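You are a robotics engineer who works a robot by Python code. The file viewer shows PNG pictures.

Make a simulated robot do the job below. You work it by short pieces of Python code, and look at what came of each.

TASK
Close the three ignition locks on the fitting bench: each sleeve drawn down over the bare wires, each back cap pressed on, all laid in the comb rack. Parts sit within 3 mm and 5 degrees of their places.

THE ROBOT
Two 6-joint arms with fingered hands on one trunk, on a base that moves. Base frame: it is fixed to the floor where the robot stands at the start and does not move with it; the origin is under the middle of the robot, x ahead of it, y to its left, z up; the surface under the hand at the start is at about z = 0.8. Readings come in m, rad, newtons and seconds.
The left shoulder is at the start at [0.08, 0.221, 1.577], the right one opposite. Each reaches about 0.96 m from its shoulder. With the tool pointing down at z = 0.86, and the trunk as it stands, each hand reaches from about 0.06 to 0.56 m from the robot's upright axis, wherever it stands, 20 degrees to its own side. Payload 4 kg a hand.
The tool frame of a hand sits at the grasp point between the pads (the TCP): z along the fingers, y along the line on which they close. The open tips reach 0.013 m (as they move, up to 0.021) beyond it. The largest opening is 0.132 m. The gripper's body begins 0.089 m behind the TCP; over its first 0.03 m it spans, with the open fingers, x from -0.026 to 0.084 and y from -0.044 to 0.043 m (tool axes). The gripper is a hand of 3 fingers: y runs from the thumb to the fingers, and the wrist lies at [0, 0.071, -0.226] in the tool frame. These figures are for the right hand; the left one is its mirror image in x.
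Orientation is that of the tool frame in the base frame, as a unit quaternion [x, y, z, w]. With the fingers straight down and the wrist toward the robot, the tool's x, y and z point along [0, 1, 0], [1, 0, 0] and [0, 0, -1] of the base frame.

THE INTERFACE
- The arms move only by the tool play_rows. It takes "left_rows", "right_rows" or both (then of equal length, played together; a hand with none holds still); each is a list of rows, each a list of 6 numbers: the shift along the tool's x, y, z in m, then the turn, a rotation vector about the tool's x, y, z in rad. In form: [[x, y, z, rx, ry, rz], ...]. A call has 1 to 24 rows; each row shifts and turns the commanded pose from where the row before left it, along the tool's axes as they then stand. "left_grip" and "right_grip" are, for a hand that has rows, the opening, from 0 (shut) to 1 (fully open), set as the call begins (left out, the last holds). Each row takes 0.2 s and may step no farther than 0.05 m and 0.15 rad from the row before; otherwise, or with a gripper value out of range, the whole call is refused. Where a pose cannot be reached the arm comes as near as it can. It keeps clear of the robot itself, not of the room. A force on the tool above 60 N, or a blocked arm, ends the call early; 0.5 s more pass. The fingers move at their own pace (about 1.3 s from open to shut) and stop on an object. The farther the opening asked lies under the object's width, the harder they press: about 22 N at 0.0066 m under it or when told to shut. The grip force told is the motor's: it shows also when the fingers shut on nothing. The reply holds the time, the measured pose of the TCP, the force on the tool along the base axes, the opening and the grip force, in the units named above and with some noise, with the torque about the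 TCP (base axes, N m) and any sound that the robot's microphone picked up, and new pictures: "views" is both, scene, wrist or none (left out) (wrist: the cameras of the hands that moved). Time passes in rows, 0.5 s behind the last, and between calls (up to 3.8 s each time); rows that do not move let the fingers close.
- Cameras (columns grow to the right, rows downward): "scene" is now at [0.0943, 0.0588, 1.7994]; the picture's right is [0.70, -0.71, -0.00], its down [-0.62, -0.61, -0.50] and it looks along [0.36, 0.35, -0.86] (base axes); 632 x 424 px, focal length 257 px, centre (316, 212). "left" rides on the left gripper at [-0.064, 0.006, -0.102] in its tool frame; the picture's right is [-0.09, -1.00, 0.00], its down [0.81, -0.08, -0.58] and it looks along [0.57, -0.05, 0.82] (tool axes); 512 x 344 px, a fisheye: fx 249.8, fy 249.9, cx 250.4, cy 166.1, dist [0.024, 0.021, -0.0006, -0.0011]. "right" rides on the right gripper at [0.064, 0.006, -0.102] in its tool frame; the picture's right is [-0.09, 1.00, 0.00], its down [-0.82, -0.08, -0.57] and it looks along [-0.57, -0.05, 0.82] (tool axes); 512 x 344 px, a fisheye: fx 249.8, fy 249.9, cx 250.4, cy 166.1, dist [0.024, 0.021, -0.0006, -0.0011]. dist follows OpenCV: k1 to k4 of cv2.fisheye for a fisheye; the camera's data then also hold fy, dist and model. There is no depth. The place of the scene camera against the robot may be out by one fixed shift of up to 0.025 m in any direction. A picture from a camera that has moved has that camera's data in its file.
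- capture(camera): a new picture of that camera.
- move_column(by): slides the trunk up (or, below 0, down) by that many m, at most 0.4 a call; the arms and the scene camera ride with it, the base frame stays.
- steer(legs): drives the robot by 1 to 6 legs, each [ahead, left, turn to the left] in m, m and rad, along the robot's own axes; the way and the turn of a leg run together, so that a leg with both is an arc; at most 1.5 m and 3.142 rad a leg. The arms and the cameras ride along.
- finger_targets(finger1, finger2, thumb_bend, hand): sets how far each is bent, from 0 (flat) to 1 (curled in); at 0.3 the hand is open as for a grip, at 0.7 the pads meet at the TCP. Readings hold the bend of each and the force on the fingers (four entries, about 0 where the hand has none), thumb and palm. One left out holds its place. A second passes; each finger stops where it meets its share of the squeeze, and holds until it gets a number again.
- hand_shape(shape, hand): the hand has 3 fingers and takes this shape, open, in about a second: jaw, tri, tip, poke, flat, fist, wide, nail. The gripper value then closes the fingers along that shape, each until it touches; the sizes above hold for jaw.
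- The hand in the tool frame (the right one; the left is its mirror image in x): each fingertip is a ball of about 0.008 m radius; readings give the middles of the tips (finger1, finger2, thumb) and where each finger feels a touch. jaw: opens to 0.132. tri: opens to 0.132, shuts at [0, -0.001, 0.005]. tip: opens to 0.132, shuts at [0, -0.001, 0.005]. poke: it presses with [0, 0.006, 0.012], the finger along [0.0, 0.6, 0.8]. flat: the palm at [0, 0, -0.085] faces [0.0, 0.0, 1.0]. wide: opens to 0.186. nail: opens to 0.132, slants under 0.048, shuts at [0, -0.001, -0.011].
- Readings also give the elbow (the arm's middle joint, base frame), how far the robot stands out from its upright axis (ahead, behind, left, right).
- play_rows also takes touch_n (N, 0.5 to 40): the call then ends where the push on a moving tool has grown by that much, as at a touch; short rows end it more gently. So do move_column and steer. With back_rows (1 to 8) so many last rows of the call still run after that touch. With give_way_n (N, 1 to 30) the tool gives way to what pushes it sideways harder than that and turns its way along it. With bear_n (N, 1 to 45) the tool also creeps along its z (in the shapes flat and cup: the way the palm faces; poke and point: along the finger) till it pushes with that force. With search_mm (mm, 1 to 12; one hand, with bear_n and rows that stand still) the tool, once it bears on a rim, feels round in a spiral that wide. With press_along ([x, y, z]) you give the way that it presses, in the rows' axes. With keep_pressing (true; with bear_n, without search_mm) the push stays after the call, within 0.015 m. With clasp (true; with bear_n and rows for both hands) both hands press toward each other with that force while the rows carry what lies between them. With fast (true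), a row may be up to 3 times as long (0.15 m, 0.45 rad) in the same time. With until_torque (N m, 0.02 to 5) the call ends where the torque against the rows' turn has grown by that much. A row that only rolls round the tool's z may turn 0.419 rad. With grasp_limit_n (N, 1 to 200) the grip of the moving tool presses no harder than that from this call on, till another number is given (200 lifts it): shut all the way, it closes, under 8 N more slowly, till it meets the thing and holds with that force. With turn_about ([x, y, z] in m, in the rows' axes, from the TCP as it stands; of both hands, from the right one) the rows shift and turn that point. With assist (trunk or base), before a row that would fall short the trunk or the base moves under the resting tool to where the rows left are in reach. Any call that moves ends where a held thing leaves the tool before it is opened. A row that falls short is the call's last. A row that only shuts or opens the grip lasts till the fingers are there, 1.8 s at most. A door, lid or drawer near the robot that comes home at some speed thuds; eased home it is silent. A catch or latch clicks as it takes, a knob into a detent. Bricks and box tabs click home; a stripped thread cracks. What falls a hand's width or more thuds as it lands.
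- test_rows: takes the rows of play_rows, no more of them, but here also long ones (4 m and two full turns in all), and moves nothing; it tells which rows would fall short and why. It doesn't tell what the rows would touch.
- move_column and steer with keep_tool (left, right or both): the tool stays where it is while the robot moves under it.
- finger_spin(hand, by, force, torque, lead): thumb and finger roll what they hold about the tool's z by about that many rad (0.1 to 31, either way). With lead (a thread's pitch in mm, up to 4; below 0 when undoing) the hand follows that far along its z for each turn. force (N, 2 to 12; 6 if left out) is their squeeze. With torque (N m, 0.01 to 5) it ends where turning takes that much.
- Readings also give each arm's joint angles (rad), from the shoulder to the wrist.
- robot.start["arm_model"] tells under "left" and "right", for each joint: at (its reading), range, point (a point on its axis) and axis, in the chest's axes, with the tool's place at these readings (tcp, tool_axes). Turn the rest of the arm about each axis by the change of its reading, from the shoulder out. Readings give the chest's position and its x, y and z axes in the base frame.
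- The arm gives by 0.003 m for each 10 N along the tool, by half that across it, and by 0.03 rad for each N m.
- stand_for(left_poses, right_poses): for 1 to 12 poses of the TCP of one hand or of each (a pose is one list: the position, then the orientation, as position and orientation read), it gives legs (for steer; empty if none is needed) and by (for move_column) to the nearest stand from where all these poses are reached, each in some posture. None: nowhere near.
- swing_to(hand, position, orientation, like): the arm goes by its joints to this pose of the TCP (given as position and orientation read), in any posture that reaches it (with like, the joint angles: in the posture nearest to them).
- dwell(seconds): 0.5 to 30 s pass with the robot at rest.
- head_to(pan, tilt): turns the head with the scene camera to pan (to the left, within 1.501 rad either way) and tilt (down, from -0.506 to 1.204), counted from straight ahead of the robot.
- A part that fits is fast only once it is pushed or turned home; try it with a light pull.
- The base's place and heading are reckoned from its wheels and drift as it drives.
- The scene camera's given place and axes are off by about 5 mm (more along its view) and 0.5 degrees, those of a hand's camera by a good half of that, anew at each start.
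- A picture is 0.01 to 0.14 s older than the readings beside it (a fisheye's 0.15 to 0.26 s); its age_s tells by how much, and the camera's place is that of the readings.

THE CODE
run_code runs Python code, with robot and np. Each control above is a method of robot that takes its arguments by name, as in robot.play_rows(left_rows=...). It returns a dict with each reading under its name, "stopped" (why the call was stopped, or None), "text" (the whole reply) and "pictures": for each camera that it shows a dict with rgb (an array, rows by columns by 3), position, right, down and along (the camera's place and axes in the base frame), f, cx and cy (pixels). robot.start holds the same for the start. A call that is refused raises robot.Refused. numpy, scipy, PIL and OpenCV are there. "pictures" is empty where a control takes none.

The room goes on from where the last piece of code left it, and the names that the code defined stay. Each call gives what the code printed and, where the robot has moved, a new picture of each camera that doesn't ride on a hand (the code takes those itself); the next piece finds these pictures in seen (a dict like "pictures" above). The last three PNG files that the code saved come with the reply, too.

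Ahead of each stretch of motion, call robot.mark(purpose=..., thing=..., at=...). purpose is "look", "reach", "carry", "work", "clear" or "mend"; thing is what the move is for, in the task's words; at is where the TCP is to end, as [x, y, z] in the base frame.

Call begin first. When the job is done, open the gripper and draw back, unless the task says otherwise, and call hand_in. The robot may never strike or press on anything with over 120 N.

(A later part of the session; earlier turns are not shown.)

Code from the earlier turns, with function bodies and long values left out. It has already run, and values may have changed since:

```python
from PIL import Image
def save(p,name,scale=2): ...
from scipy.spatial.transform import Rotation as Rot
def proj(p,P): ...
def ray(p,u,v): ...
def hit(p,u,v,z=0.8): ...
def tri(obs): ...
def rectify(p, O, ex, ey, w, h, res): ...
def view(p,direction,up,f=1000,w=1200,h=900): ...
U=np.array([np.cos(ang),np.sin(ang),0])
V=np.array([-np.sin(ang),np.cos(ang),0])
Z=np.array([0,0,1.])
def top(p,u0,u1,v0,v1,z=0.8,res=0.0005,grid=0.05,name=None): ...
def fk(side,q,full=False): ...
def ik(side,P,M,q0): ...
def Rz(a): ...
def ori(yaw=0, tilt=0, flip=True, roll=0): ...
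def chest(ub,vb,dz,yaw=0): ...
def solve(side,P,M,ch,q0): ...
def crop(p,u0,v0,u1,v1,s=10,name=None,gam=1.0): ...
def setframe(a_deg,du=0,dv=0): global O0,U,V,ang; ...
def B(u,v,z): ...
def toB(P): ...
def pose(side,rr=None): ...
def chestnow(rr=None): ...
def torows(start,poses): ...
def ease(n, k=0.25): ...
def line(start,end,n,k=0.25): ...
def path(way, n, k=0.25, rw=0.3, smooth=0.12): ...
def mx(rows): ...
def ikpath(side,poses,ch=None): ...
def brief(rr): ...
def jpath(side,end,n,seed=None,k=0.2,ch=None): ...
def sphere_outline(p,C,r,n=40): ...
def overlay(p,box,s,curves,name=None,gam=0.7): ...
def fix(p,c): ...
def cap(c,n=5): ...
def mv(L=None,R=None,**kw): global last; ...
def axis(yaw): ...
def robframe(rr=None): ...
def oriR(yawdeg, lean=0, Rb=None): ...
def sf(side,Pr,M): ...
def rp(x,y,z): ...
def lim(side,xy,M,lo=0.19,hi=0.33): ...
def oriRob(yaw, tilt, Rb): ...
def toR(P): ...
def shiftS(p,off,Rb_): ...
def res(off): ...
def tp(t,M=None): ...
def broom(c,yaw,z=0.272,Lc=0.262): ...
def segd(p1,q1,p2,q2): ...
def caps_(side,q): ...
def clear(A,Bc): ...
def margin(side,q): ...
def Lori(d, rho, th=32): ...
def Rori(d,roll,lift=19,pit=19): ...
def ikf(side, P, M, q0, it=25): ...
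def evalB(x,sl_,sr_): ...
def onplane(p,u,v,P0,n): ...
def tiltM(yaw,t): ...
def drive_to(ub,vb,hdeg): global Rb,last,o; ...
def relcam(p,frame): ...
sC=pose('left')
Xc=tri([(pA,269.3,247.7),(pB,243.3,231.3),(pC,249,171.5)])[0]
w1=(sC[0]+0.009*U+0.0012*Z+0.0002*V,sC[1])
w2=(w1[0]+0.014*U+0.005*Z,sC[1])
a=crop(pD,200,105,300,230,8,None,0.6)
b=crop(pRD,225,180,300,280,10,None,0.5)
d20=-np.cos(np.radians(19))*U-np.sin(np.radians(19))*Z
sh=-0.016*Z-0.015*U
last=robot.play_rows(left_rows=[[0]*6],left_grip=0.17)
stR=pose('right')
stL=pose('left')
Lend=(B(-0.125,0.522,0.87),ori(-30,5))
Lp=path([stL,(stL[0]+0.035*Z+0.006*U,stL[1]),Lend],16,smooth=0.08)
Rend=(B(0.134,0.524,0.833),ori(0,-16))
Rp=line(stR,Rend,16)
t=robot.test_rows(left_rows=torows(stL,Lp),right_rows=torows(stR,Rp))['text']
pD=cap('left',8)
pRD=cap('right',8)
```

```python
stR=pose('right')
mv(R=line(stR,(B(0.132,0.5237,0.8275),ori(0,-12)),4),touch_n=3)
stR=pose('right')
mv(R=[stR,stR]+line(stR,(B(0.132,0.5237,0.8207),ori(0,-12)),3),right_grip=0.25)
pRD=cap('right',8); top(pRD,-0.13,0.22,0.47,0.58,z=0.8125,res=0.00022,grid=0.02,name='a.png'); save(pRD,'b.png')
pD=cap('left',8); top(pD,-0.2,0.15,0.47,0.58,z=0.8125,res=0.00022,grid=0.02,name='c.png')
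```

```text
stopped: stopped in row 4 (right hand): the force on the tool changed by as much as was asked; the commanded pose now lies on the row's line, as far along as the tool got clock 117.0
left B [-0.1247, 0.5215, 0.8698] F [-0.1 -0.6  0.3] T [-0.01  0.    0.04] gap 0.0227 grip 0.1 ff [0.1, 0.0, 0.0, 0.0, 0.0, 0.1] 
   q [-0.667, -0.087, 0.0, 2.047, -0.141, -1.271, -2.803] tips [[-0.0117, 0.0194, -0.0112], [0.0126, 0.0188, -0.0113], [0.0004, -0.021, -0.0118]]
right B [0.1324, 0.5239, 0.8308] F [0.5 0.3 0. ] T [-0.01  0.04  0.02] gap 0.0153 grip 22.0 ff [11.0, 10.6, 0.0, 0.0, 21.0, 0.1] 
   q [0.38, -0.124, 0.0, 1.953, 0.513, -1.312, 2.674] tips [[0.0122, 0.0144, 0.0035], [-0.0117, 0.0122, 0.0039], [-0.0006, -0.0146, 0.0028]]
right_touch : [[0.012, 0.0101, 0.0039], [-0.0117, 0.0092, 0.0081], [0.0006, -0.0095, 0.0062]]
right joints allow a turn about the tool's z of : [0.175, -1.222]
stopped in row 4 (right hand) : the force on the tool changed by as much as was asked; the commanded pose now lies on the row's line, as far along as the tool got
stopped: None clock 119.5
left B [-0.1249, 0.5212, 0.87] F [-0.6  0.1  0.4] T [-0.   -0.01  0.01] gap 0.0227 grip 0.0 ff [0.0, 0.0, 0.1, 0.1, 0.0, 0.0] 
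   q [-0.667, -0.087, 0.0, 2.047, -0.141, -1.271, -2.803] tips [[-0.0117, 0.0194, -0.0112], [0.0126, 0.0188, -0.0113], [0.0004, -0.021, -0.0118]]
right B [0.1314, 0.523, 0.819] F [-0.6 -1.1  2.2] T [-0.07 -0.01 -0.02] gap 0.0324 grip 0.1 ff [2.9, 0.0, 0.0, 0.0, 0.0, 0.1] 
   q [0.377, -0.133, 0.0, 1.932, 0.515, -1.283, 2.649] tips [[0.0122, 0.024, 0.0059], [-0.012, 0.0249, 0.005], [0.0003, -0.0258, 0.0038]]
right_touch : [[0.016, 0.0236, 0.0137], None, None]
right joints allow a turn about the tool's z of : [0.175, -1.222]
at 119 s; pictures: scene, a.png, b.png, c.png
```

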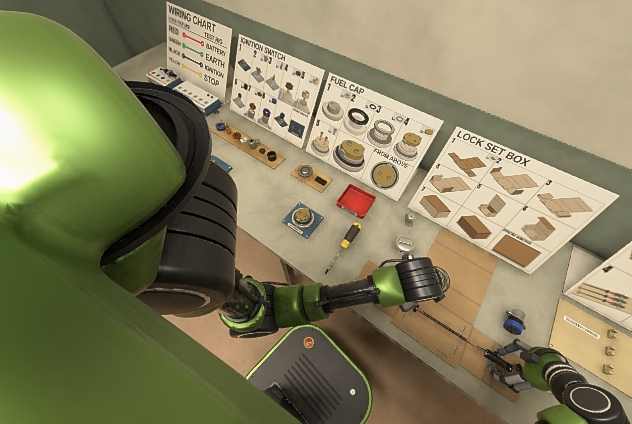

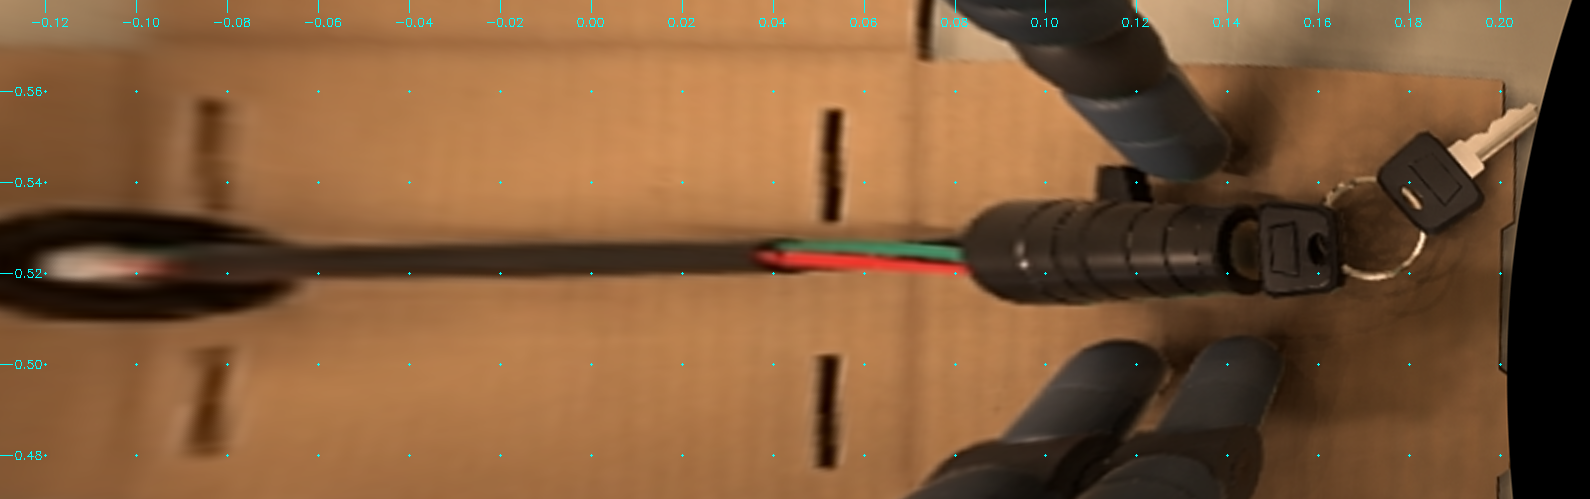

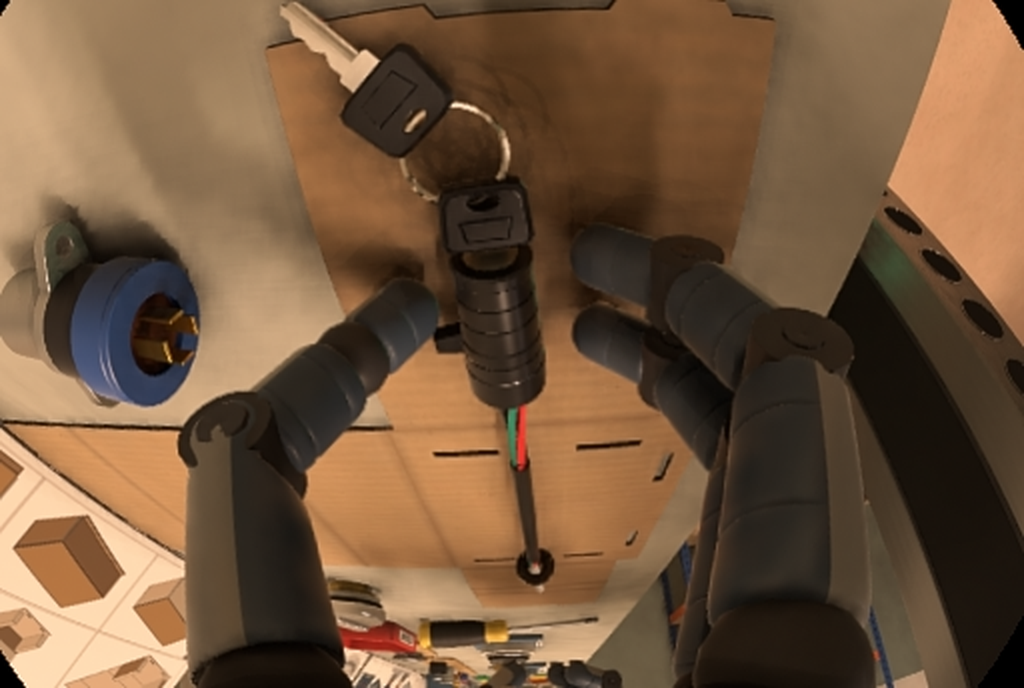

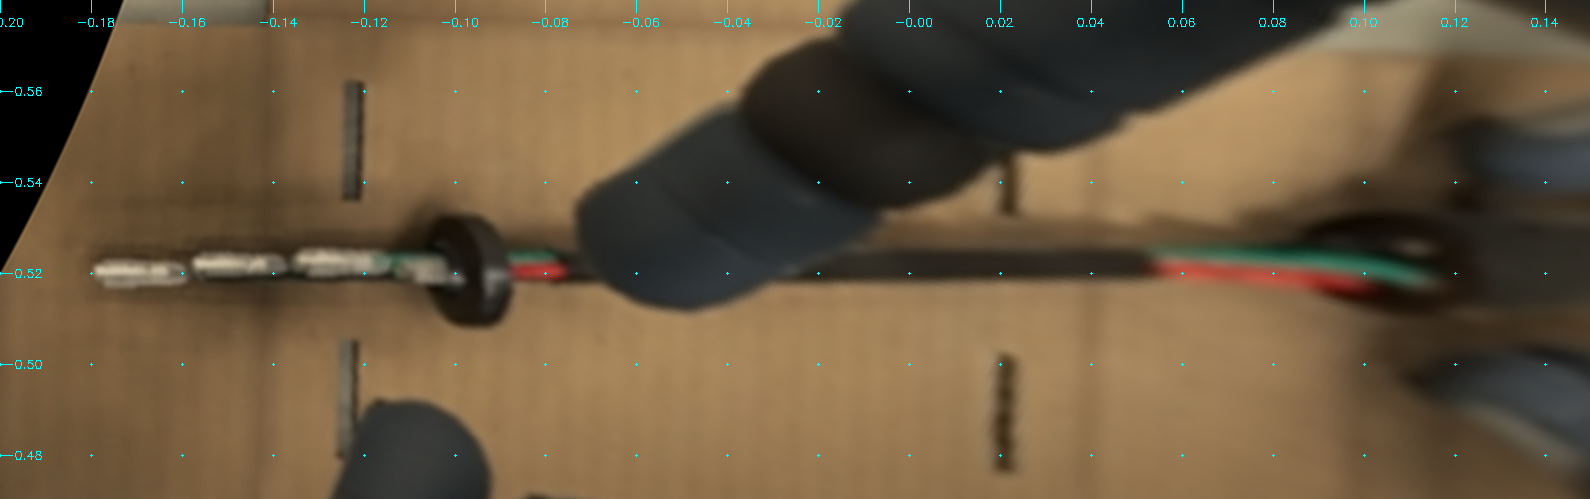

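```python
stR=pose('right')
robot.mark(purpose="reach",thing="third ignition lock",at=list(B(0.1325,0.5242,0.8203)))
mv(R=line(stR,(B(0.1325,0.5242,0.8203),ori(0,-12)),2),right_grip=0.0)
last=robot.finger_targets(finger1=0.25,finger2=0.675,thumb_bend=0.675,hand='left'); brief(last); print(last['left_bend'],last['left_shape'])
pD=cap('left',8); save(pD,'a.png')
```

```text
stopped: None clock 120.7
left B [-0.1248, 0.5213, 0.87] F [ 0.8 -1.6  0.4] T [ 0.01  0.02 -0.02] gap 0.0227 grip 0.0 ff [0.0, 0.0, 0.0, 0.1, 0.0, 0.1] 
   q [-0.667, -0.087, 0.0, 2.047, -0.141, -1.271, -2.803] tips [[-0.0117, 0.0194, -0.0112], [0.0126, 0.0188, -0.0113], [0.0004, -0.021, -0.0118]]
right B [0.1324, 0.524, 0.8202] F [ 0.1 -0.2  2.4] T [-0.02 -0.03  0.  ] gap 0.0147 grip 21.9 ff [5.4, 4.7, 0.0, 0.0, 9.5, 0.1] 
   q [0.38, -0.131, 0.0, 1.93, 0.518, -1.279, 2.655] tips [[0.0114, 0.0167, 0.0052], [-0.0119, 0.0177, 0.0056], [0.0003, -0.0146, 0.0043]]
right_touch : [[0.0133, 0.0126, 0.0072], [-0.011, 0.0124, 0.0069], [-0.0006, -0.0087, 0.0037]]
right joints allow a turn about the tool's z of : [0.175, -1.222]
stopped: None clock 122.2
left B [-0.1248, 0.5213, 0.8699] F [-0.2 -0.5 -0.1] T [-0.01 -0.01 -0.02] gap 0.0312 grip 0.1 ff [0.0, 0.0, 0.0, 0.0, 0.0, 0.1] 
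   q [-0.667, -0.087, 0.0, 2.047, -0.141, -1.271, -2.803] tips [[-0.012, 0.0315, -0.0053], [0.0121, 0.0132, -0.0067], [-0.0001, -0.014, -0.0047]]
right B [0.1322, 0.5242, 0.8202] F [0.7 0.1 0.4] T [-0.    0.02  0.01] gap 0.0148 grip 21.9 ff [11.5, 10.2, 0.1, 0.0, 21.7, 0.0] 
   q [0.38, -0.131, 0.0, 1.93, 0.518, -1.278, 2.655] tips [[0.0114, 0.0167, 0.0052], [-0.0119, 0.0177, 0.0056], [0.0005, -0.0136, 0.0038]]
left_mean force : [-0.04, 0.02, 0.1]
right_mean force : [-0.1, -0.31, 0.45]
right_touch : [[0.0122, 0.0121, 0.0056], [-0.0109, 0.0126, 0.0072], [0.0002, -0.008, 0.0041]]
[0.59, 0.71, 0.59] fingers
at 122 s; pictures: scene, a.png
```

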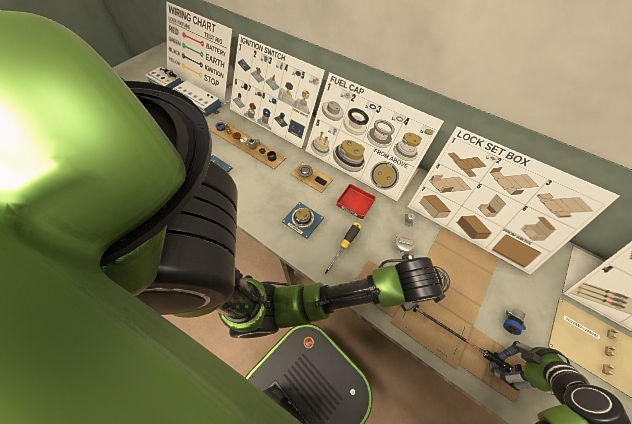

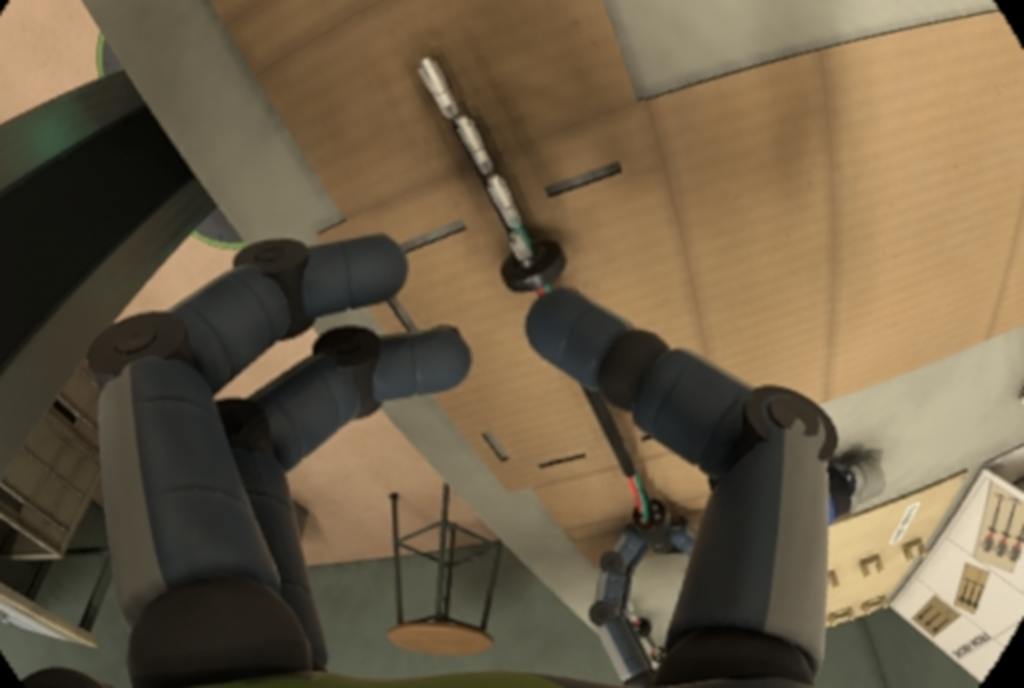

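```python
last=robot.dwell(seconds=1.0); brief(last); print(last['left_bend'],last['left_shape'])
pD=cap('left',8); save(pD,'a.png')
```

```text
stopped: None clock 123.2
left B [-0.1248, 0.5213, 0.8699] F [0.4 0.7 0. ] T [-0.   -0.01  0.03] gap 0.0293 grip 0.1 ff [0.1, 0.0, 0.0, 0.0, 0.0, 0.1] 
   q [-0.667, -0.087, 0.0, 2.047, -0.141, -1.271, -2.803] tips [[-0.0109, 0.034, -0.0029], [0.0125, 0.0077, -0.0028], [-0.0001, -0.0072, -0.002]]
right B [0.1322, 0.5242, 0.8202] F [ 1.2 -0.7  0. ] T [-0.01 -0.01  0.  ] gap 0.0149 grip 22.0 ff [11.3, 10.8, 0.0, 0.1, 22.1, 0.1] 
   q [0.38, -0.131, 0.0, 1.93, 0.518, -1.278, 2.655] tips [[0.0114, 0.0167, 0.0052], [-0.012, 0.0172, 0.0049], [0.0005, -0.0136, 0.0038]]
left_mean force : [-0.11, 0.33, -0.06]
right_mean force : [-0.15, -0.22, 0.48]
right_touch : [[0.0117, 0.0116, 0.0058], [-0.0108, 0.0134, 0.0072], [0.0007, -0.0077, 0.0044]]
[0.56, 0.73, 0.66] fingers
at 123 s; pictures: scene, a.png
```

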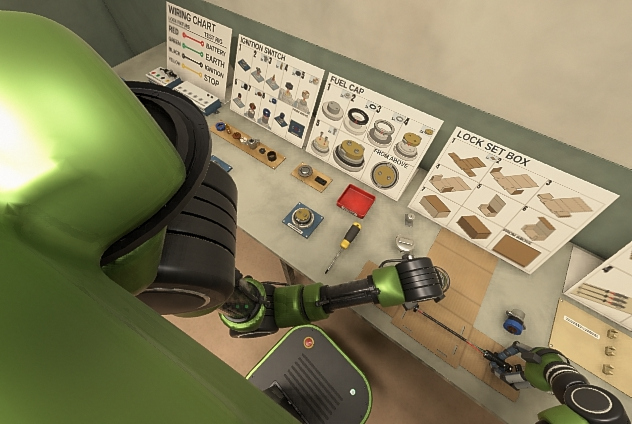

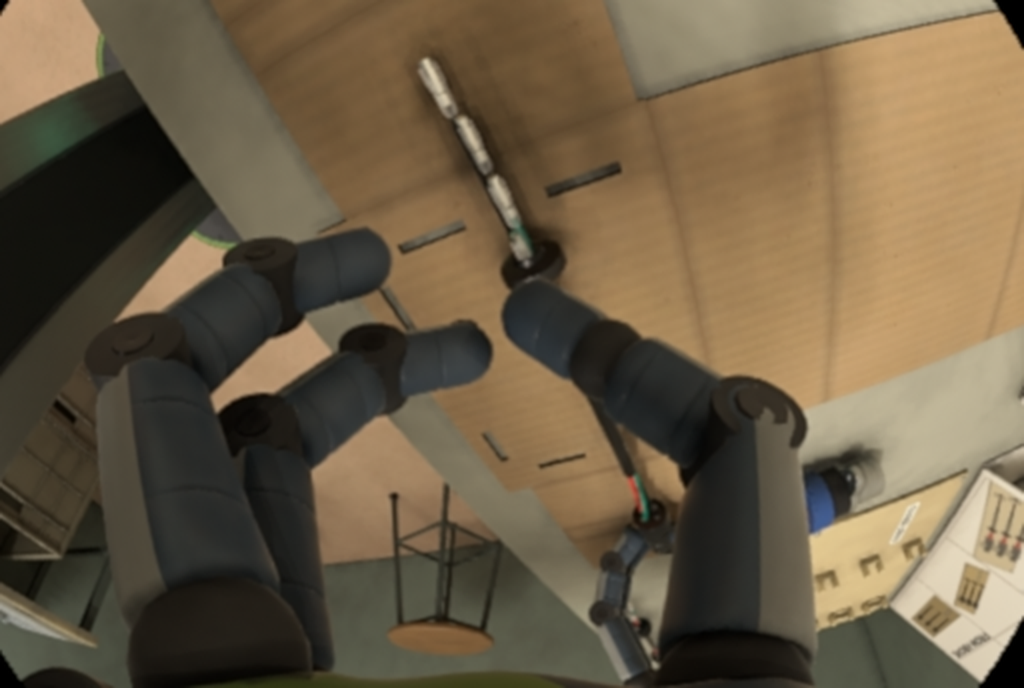

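```python
def pinchM(yaw,t,sk=-30):
    n=Rz(np.radians(yaw))@V
    return Rot.from_rotvec(-n*np.radians(t)).as_matrix()@ori(yaw+sk,0)
mT=np.array([0.006,-0.0005,0.005])
MP=pinchM(0,3)
def pinchpose(Pm,M=None):
    M=MP if M is None else M
    return (Pm-M@mT,M)
robot.mark(purpose="mend",thing="back cap of the third lock",at=list(pinchpose(B(-0.118,0.522,0.8135))[0]))
mv(L=line(pose('left'),pinchpose(B(-0.118,0.522,0.84)),4),grasp_limit_n=200); print(last['left_bend'],last['left_shape'])
pD=cap('left',8); save(pD,'a.png')
```

```text
stopped: None clock 124.7
left B [-0.125, 0.5256, 0.8456] F [ 0.  -0.2  0.6] T [-0.03  0.01  0.01] gap 0.0549 grip 0.1 ff [0.1, 0.1, 0.0, 0.1, 0.1, 0.1] 
   q [-0.696, -0.101, 0.0, 1.983, -0.208, -1.185, -2.775] tips [[-0.0117, 0.0555, 0.0058], [0.0123, 0.0126, 0.0051], [0.0, -0.0141, 0.0035]]
right B [0.1322, 0.5242, 0.8202] F [-0.3 -0.5  0.3] T [-0.02 -0.02 -0.01] gap 0.0149 grip 21.6 ff [11.2, 10.9, 0.0, 0.1, 22.2, 0.1] 
   q [0.38, -0.131, 0.0, 1.93, 0.518, -1.278, 2.655] tips [[0.0114, 0.0167, 0.0052], [-0.012, 0.0172, 0.0049], [0.0005, -0.0136, 0.0038]]
right_touch : [[0.0114, 0.0125, 0.005], [-0.0112, 0.0134, 0.0066], [-0.0002, -0.0085, 0.0044]]
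left joints allow a turn about the tool's z of : [0.175, -1.396]
[0.42, 0.67, 0.67] fingers
at 125 s; pictures: scene, a.png
```

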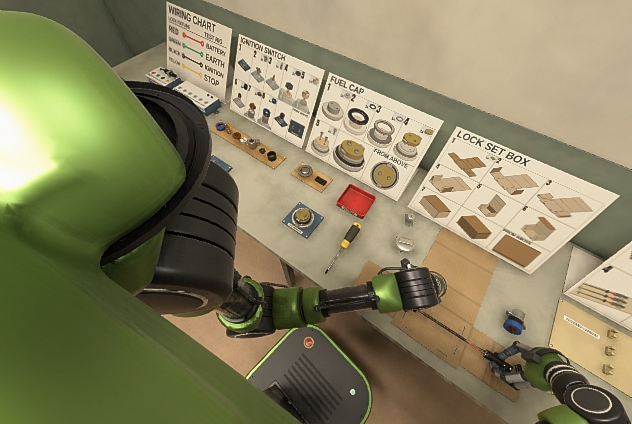

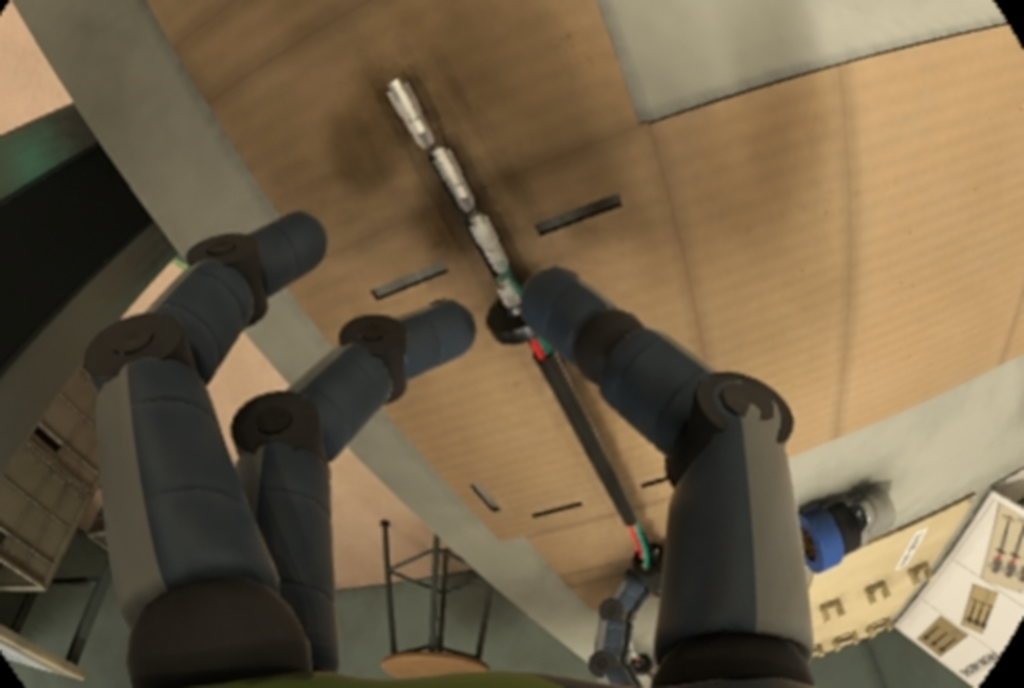

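```python
MP=pinchM(0,2,-29)
mv(L=line(pose('left'),pinchpose(B(-0.118,0.5217,0.8145)),5))
last=robot.finger_targets(finger2=0.69,thumb_bend=0.69,hand='left'); brief(last); print(last['left_bend'])
pD=cap('left',8); crop(pD,170,80,350,260,6,'a.png',0.7)
```

```text
stopped: None clock 126.1
left B [-0.1224, 0.524, 0.82] F [0.3 0.5 0.1] T [-0.02  0.01 -0.02] gap 0.079 grip 0.0 ff [0.0, 0.0, 0.0, 0.0, 0.0, 0.0] 
   q [-0.709, -0.105, 0.0, 1.913, -0.237, -1.127, -2.74] tips [[-0.013, 0.0794, 0.0033], [0.0123, 0.0126, 0.0051], [0.0, -0.0141, 0.0035]]
right B [0.1322, 0.5242, 0.8202] F [-0.7  0.1  0.5] T [ 0.01  0.02 -0.01] gap 0.0149 grip 22.3 ff [11.1, 10.9, 0.1, 0.0, 22.1, 0.0] 
   q [0.38, -0.131, 0.0, 1.93, 0.518, -1.278, 2.655] tips [[0.0114, 0.0167, 0.0052], [-0.012, 0.0172, 0.0049], [0.0005, -0.0136, 0.0038]]
right_touch : [[0.0122, 0.0119, 0.0045], [-0.0108, 0.0131, 0.0072], [-0.0001, -0.0088, 0.0049]]
left joints allow a turn about the tool's z of : [0.175, -1.571]
stopped: None clock 127.0
left B [-0.1224, 0.5239, 0.8198] F [-0.1  0.4 -0.3] T [-0.01 -0.02  0.  ] gap 0.0758 grip 0.3 ff [0.1, 0.0, 0.0, 0.1, 0.1, 0.0] 
   q [-0.709, -0.105, 0.0, 1.913, -0.237, -1.127, -2.74] tips [[-0.013, 0.0794, 0.0033], [0.0121, 0.0102, 0.0048], [-0.0007, -0.0107, 0.0033]]
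right B [0.1322, 0.5242, 0.8202] F [ 1.2 -0.4  0.4] T [0.02 0.01 0.02] gap 0.0147 grip 21.9 ff [10.3, 11.0, 0.1, 0.0, 21.7, 0.0] 
   q [0.38, -0.131, 0.0, 1.93, 0.52, -1.278, 2.655] tips [[0.0114, 0.0167, 0.0052], [-0.012, 0.0172, 0.0049], [0.0003, -0.0139, 0.0043]]
left_mean force : [0.02, -0.1, -0.12]
right_mean force : [-0.16, -0.07, 0.79]
right_touch : [[0.0118, 0.0117, 0.0047], [-0.0113, 0.0128, 0.0069], [-0.0004, -0.0084, 0.0042]]
[0.26, 0.69, 0.69]
at 127 s; pictures: scene, a.png
```

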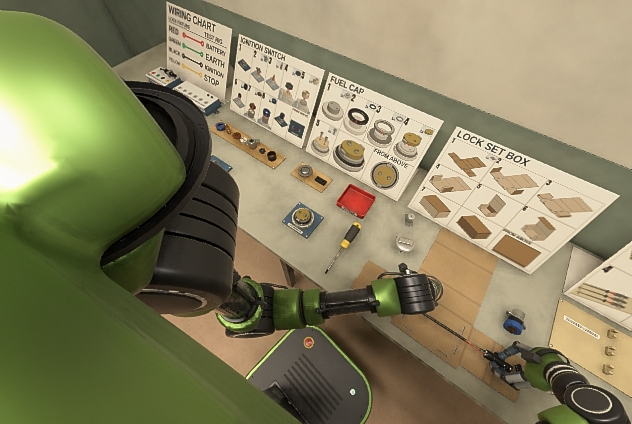

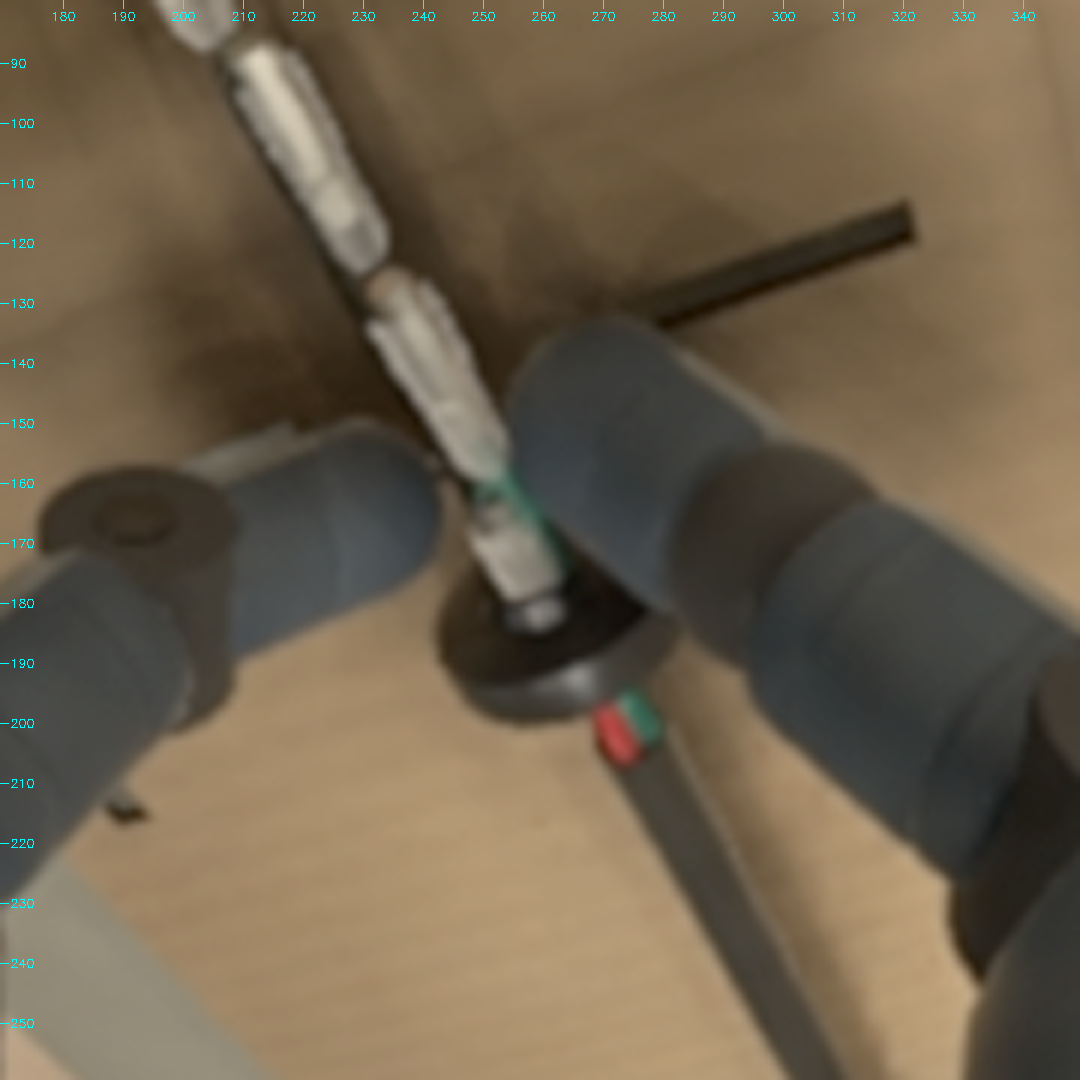

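```python
mv(L=line(pose('left'),pinchpose(B(-0.06,0.5226,0.8145)),12,0.1),touch_n=3)
pD=cap('left',8); crop(pD,170,110,370,310,5,'a.png',0.7)
pRD=cap('right',8); crop(pRD,200,180,330,320,7,'b.png',0.7)
```

```text
stopped: None clock 130.1
left B [-0.0669, 0.5231, 0.8183] F [-0.9 -0.2  1.1] T [-0.    0.02  0.01] gap 0.0754 grip 1.2 ff [0.0, 1.7, 0.0, 0.0, 1.2, 0.1] 
   q [-0.803, 0.017, 0.0, 1.784, -0.307, -1.148, -2.632] tips [[-0.013, 0.0794, 0.0033], [0.0119, 0.009, 0.0062], [-0.0007, -0.0107, 0.0033]]
right B [0.1325, 0.5242, 0.8202] F [0.5 0.4 0.5] T [-0.   -0.01  0.02] gap 0.0147 grip 22.2 ff [10.3, 11.1, 0.0, 0.0, 21.9, 0.1] 
   q [0.382, -0.131, 0.0, 1.93, 0.52, -1.278, 2.653] tips [[0.0114, 0.0167, 0.0052], [-0.012, 0.0172, 0.0049], [0.0003, -0.0139, 0.0043]]
left_touch : [None, [0.0109, 0.0042, 0.0054], [0.006, -0.0087, 0.0051]]
right_touch : [[0.0131, 0.0106, 0.0053], [-0.0105, 0.0142, 0.0068], [-0.0002, -0.0078, 0.0043]]
left joints allow a turn about the tool's z of : [0.175, -1.571]
at 130 s; pictures: scene, a.png, b.png
```

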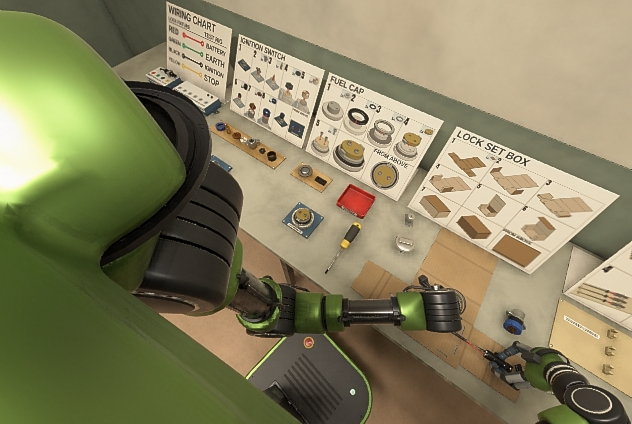

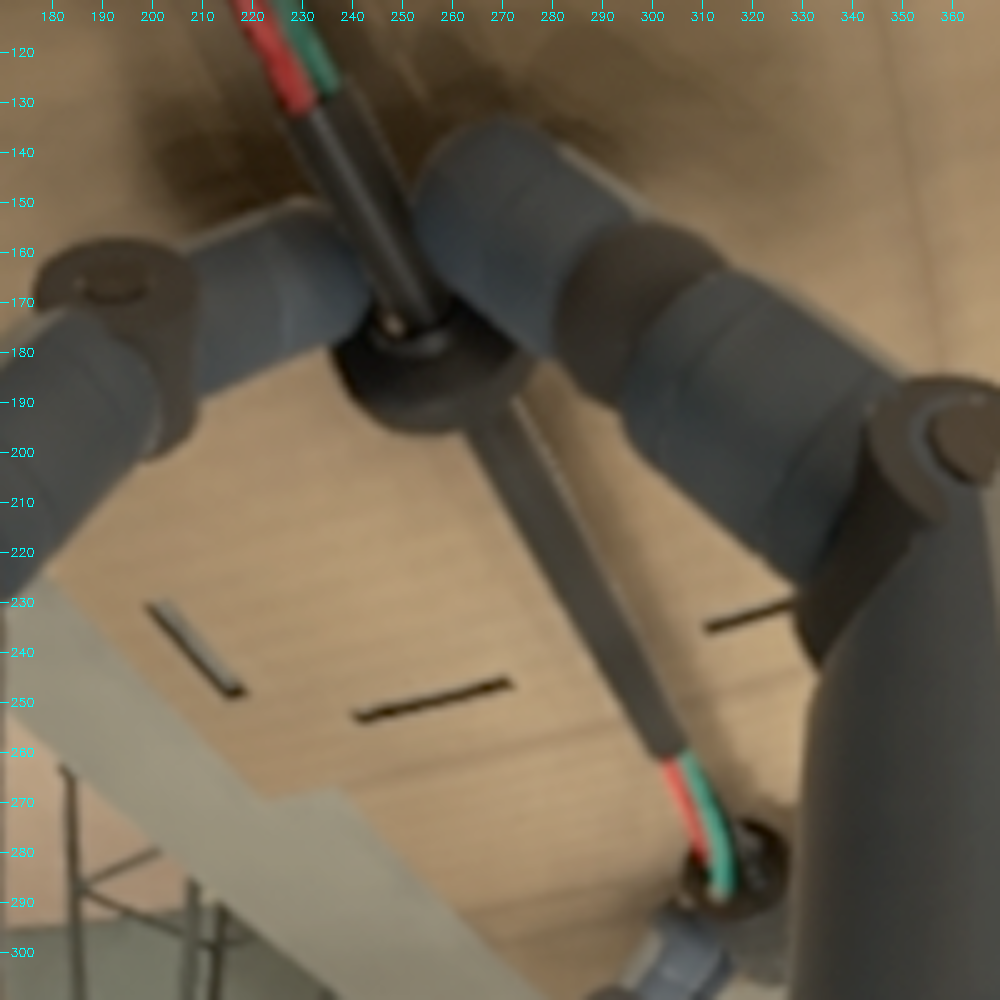

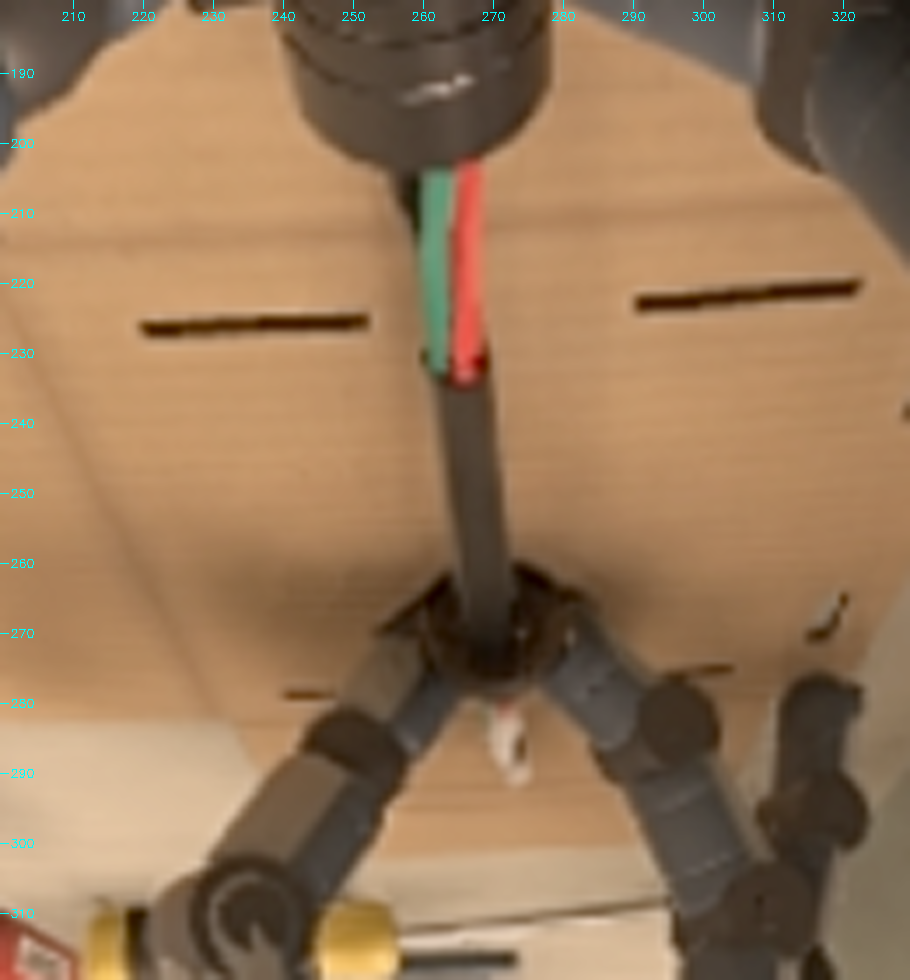

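```python
for n,(u,v) in dict(sl_front=(265.3,231.5),root=(260.5,190)).items(): print(n,toB(hit(pRD,u,v,0.8125)))
for n,(u,v) in dict(sl_front=(304.5,260),sl_rear=(233,129.5),root=(316,283.5)).items(): print(n,toB(hit(pD,u,v,0.8125)))
print(toB(tri([(pRD,265.3,231.5),(pD,304.5,260)])[0]))
robot.mark(purpose="work",thing="sleeve of the third lock",at=list(pinchpose(B(-0.008,0.5226,0.8137))[0]))
last=robot.finger_targets(finger2=0.705,thumb_bend=0.705,hand='left'); brief(last)
st=pose('left')
mv(L=line(st,(st[0]+0.056*U+0.0005*Z,st[1]),12,0.1),touch_n=8)
pD=cap('left',8); crop(pD,170,110,370,310,5,'a.png',0.7)
pRD=cap('right',8); crop(pRD,200,160,330,300,7,'b.png',0.7)
```

```text
sl_front [0.041 0.523 0.812]
root [0.096 0.524 0.812]
sl_front [0.054 0.521 0.812]
sl_rear [-0.077  0.52   0.812]
root [0.104 0.52  0.812]
[0.048 0.523 0.816]
stopped: None clock 131.1
left B [-0.0658, 0.5253, 0.8184] F [-0.5 -0.3  0.8] T [ 0.    0.01 -0.01] gap 0.0761 grip 3.8 ff [0.1, 3.5, 0.0, 0.0, 3.5, 0.0] 
   q [-0.803, 0.016, 0.0, 1.782, -0.307, -1.147, -2.632] tips [[-0.013, 0.0794, 0.0033], [0.0125, 0.0051, 0.0046], [0.0003, -0.0116, 0.0038]]
right B [0.1325, 0.5242, 0.8202] F [ 1.8 -0.2  0.3] T [-0.01  0.03 -0.01] gap 0.0141 grip 21.3 ff [9.6, 10.6, 0.0, 0.0, 21.4, 0.0] 
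   q [0.382, -0.131, 0.0, 1.932, 0.52, -1.278, 2.653] tips [[0.0123, 0.0168, 0.0047], [-0.0129, 0.0165, 0.0045], [0.0003, -0.0139, 0.0043]]
left_mean force : [-0.19, 0.63, 0.66]
left_touch : [None, [0.0091, 0.0019, 0.0039], [0.0034, -0.0052, 0.0044]]
right_mean force : [0.17, -0.45, 0.5]
right_touch : [[0.0121, 0.0108, 0.0047], [-0.0113, 0.0121, 0.007], [0.0003, -0.0096, 0.004]]
stopped: None clock 134.2
left B [-0.0093, 0.524, 0.8191] F [0.3 0.5 0.4] T [0.01 0.02 0.02] gap 0.0767 grip 0.5 ff [0.0, 0.7, 0.0, 0.0, 0.6, 0.0] 
   q [-0.876, 0.141, 0.0, 1.634, -0.356, -1.148, -2.55] tips [[-0.013, 0.0794, 0.0033], [0.0118, -0.0005, 0.004], [0.0001, -0.0116, 0.002]]
right B [0.1326, 0.5243, 0.8201] F [ 2.1 -0.3  1.4] T [ 0.01  0.01 -0.04] gap 0.0141 grip 22.1 ff [9.7, 10.9, 0.1, 0.1, 21.6, 0.0] 
   q [0.382, -0.131, 0.0, 1.932, 0.52, -1.278, 2.655] tips [[0.0123, 0.0168, 0.0047], [-0.0129, 0.0165, 0.0045], [0.0003, -0.0139, 0.0043]]
left_touch : [None, [0.0101, -0.0045, -0.0018], [0.0053, -0.0066, -0.0043]]
right_touch : [[0.0124, 0.0116, 0.0056], [-0.011, 0.0123, 0.007], [0.0001, -0.0097, 0.0047]]
left joints allow a turn about the tool's z of : [0.349, -1.571]
at 134 s; pictures: scene, a.png, b.png
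```

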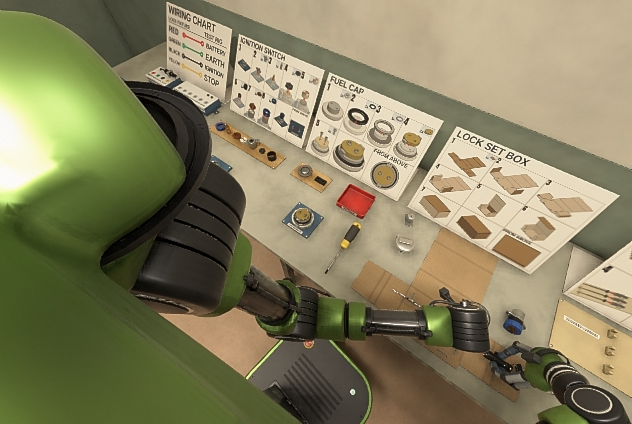

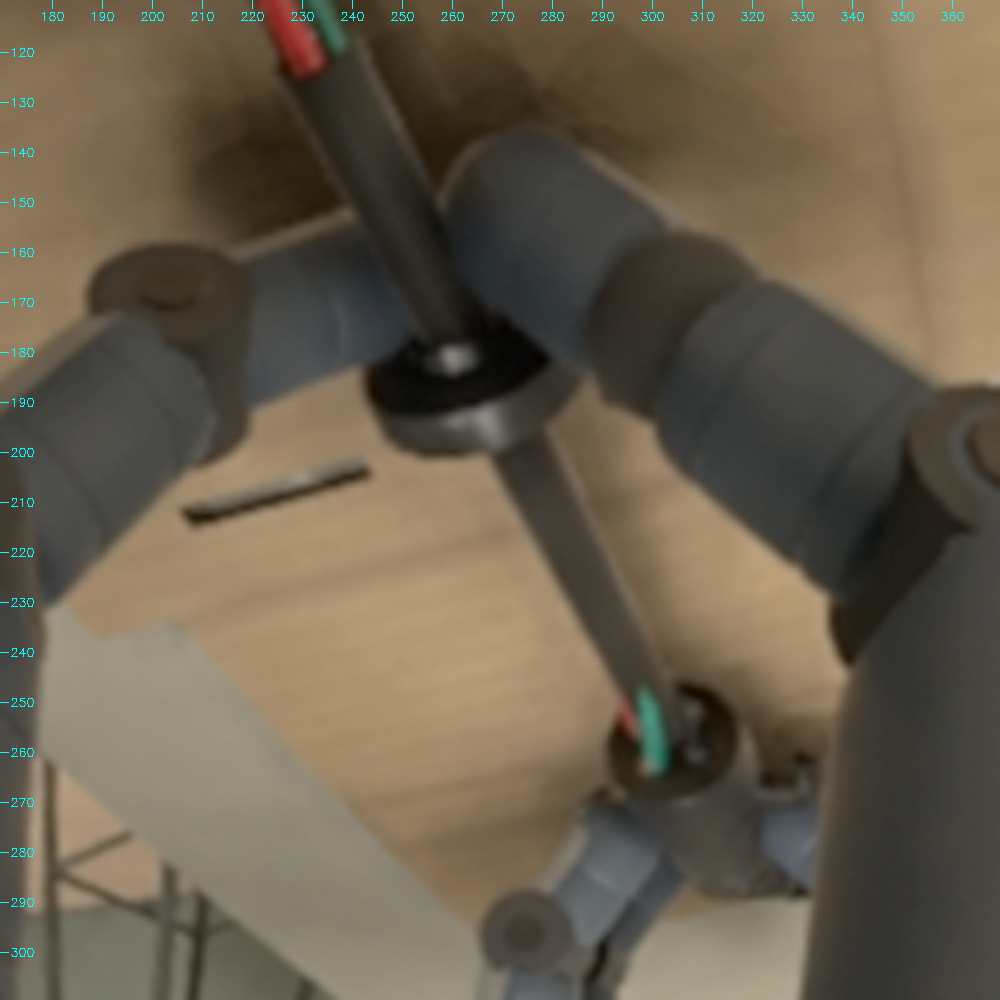

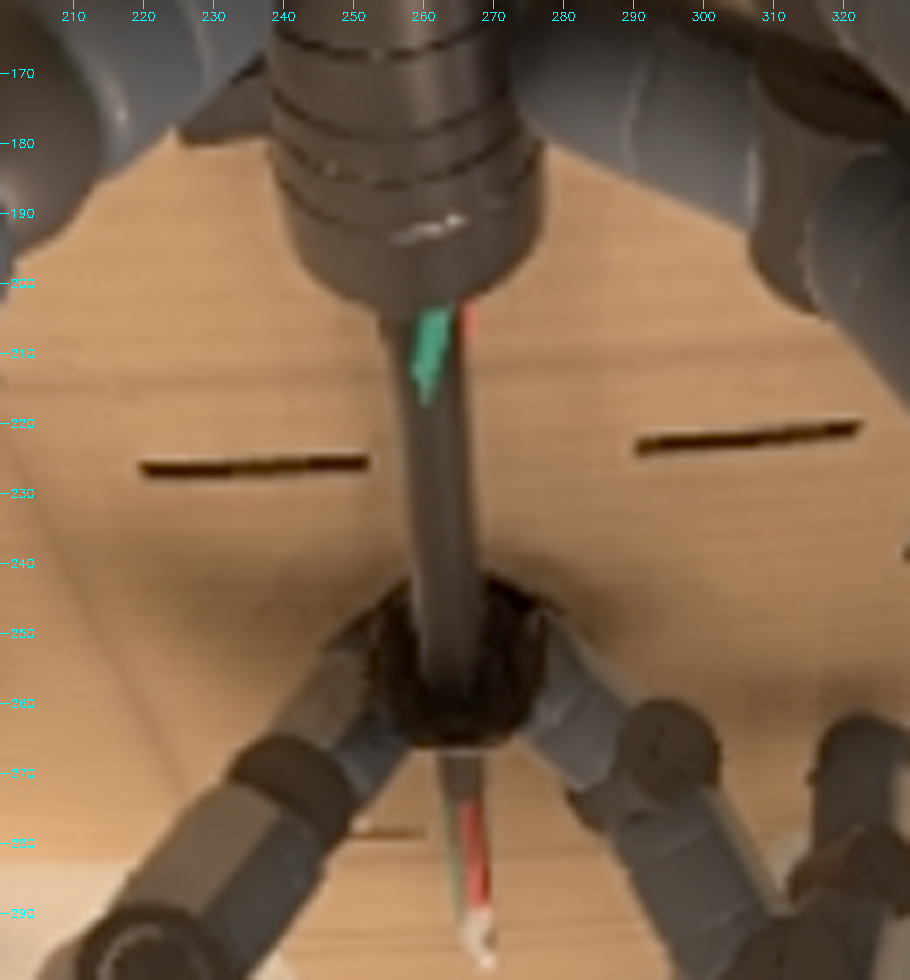

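```python
for n,a_,b_ in [('rear',(233,119.5),(266,272)),('cap',(262,183),(265,255.5)),('root',(304.3,257),(259,191))]:
    X,e=tri([(pD,*a_),(pRD,*b_)]); print(n,np.round(toB(X),4),e)
crop(pD,270,225,345,300,13,'a.png',0.5)
P,M=pose('left'); print([toB(P+M@np.array(t)) for t in last['left_fingertips']],last['left_bend'])
```

```text
rear [-0.03   0.525  0.822] [array([ 1.5, -0.6]), array([0.7, 0.1])]
cap [0.01  0.524 0.821] [array([ 2.9, -1.1]), array([1.9, 0.3])]
root [0.1   0.524 0.816] [array([ 1.3, -0.4]), array([1.9, 0.1])]
[array([-0.059,  0.461,  0.814]), array([0.001, 0.519, 0.815]), array([-0.003,  0.534,  0.817])] [0.26, 0.73, 0.66]
at 134 s; pictures: a.png
```

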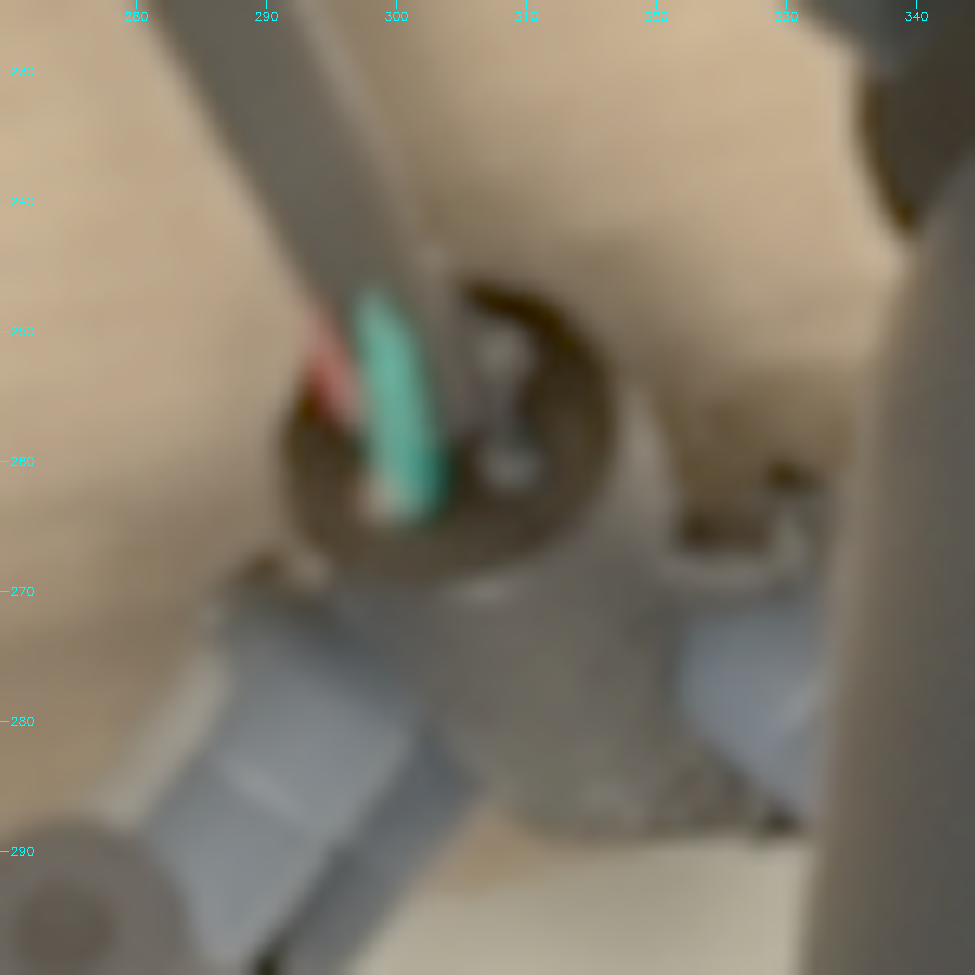

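```python
last=robot.finger_targets(finger2=0.683,thumb_bend=0.683,hand='left'); brief(last)
st=pose('left')
tgt=pinchpose(B(0.074,0.5228,0.8142)); far=pinchpose(B(0.095,0.5228,0.8142))
Lp=line(st,tgt,10)
t=robot.test_rows(left_rows=torows(st,Lp+[far]))['text']; print(t[:300])
if t.startswith('every'):
    robot.mark(purpose="work",thing="back cap of the third lock",at=list(pinchpose(B(0.088,0.5228,0.8142))[0]))
    mv(L=Lp)
pD=cap('left',8); crop(pD,190,110,370,290,6,'a.png',0.6)
pRD=cap('right',8); crop(pRD,190,140,330,280,7,'b.png',0.6)
```

```text
stopped: None clock 135.2
left B [-0.0095, 0.524, 0.8191] F [-0.2 -0.3 -0.6] T [0.01 0.01 0.01] gap 0.0769 grip 0.1 ff [0.0, 0.0, 0.0, 0.0, 0.0, 0.2] 
   q [-0.876, 0.141, 0.0, 1.635, -0.356, -1.148, -2.55] tips [[-0.013, 0.0794, 0.0033], [0.012, 0.0101, 0.0056], [0.0001, -0.0124, 0.0052]]
right B [0.1325, 0.5242, 0.8202] F [-0.3  0.   0.2] T [ 0.04  0.02 -0.01] gap 0.0141 grip 21.8 ff [9.8, 10.8, 0.1, 0.0, 21.5, 0.1] 
   q [0.382, -0.131, 0.0, 1.932, 0.52, -1.278, 2.655] tips [[0.0123, 0.0168, 0.0047], [-0.0129, 0.0165, 0.0045], [0.0003, -0.0139, 0.0043]]
left_mean force : [0.07, -0.08, 0.25]
right_mean force : [-0.05, -0.39, 0.61]
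right_touch : [[0.012, 0.0106, 0.0046], [-0.0108, 0.0128, 0.0072], [0.0001, -0.0094, 0.0052]]
every row is in reach
left fingertips at the last pose, as now bent (base frame): [[0.324, 0.332, 0.815], [0.396, 0.334, 0.814], [0.413, 0.354, 0.815]]
stopped: None clock 137.6
left B [0.067, 0.5262, 0.8192] F [-1.1 -0.5 -0.6] T [ 0.02  0.   -0.02] gap 0.0768 grip 0.5 ff [0.0, 0.8, 0.1, 0.1, 1.0, 0.0] 
   q [-0.951, 0.332, 0.0, 1.377, -0.412, -1.114, -2.447] tips [[-0.013, 0.0794, 0.0033], [0.0108, 0.0103, 0.0056], [-0.0006, -0.0122, 0.0038]]
right B [0.1328, 0.5242, 0.8201] F [1.4 0.2 1.4] T [0.   0.01 0.  ] gap 0.014 grip 21.9 ff [9.8, 11.4, 0.0, 0.0, 21.3, 0.0] 
   q [0.382, -0.133, 0.0, 1.932, 0.52, -1.279, 2.653] tips [[0.0123, 0.0168, 0.0047], [-0.0129, 0.0165, 0.0045], [0.0003, -0.0139, 0.0043]]
left_touch : [None, [0.0162, 0.0067, 0.0069], [0.0078, -0.0124, 0.0075]]
right_touch : [[0.0114, 0.011, 0.0051], [-0.0106, 0.0122, 0.0071], [0.0, -0.0089, 0.0049]]
left joints allow a turn about the tool's z of : [0.349, -0.873]
at 138 s; pictures: scene, a.png, b.png
```

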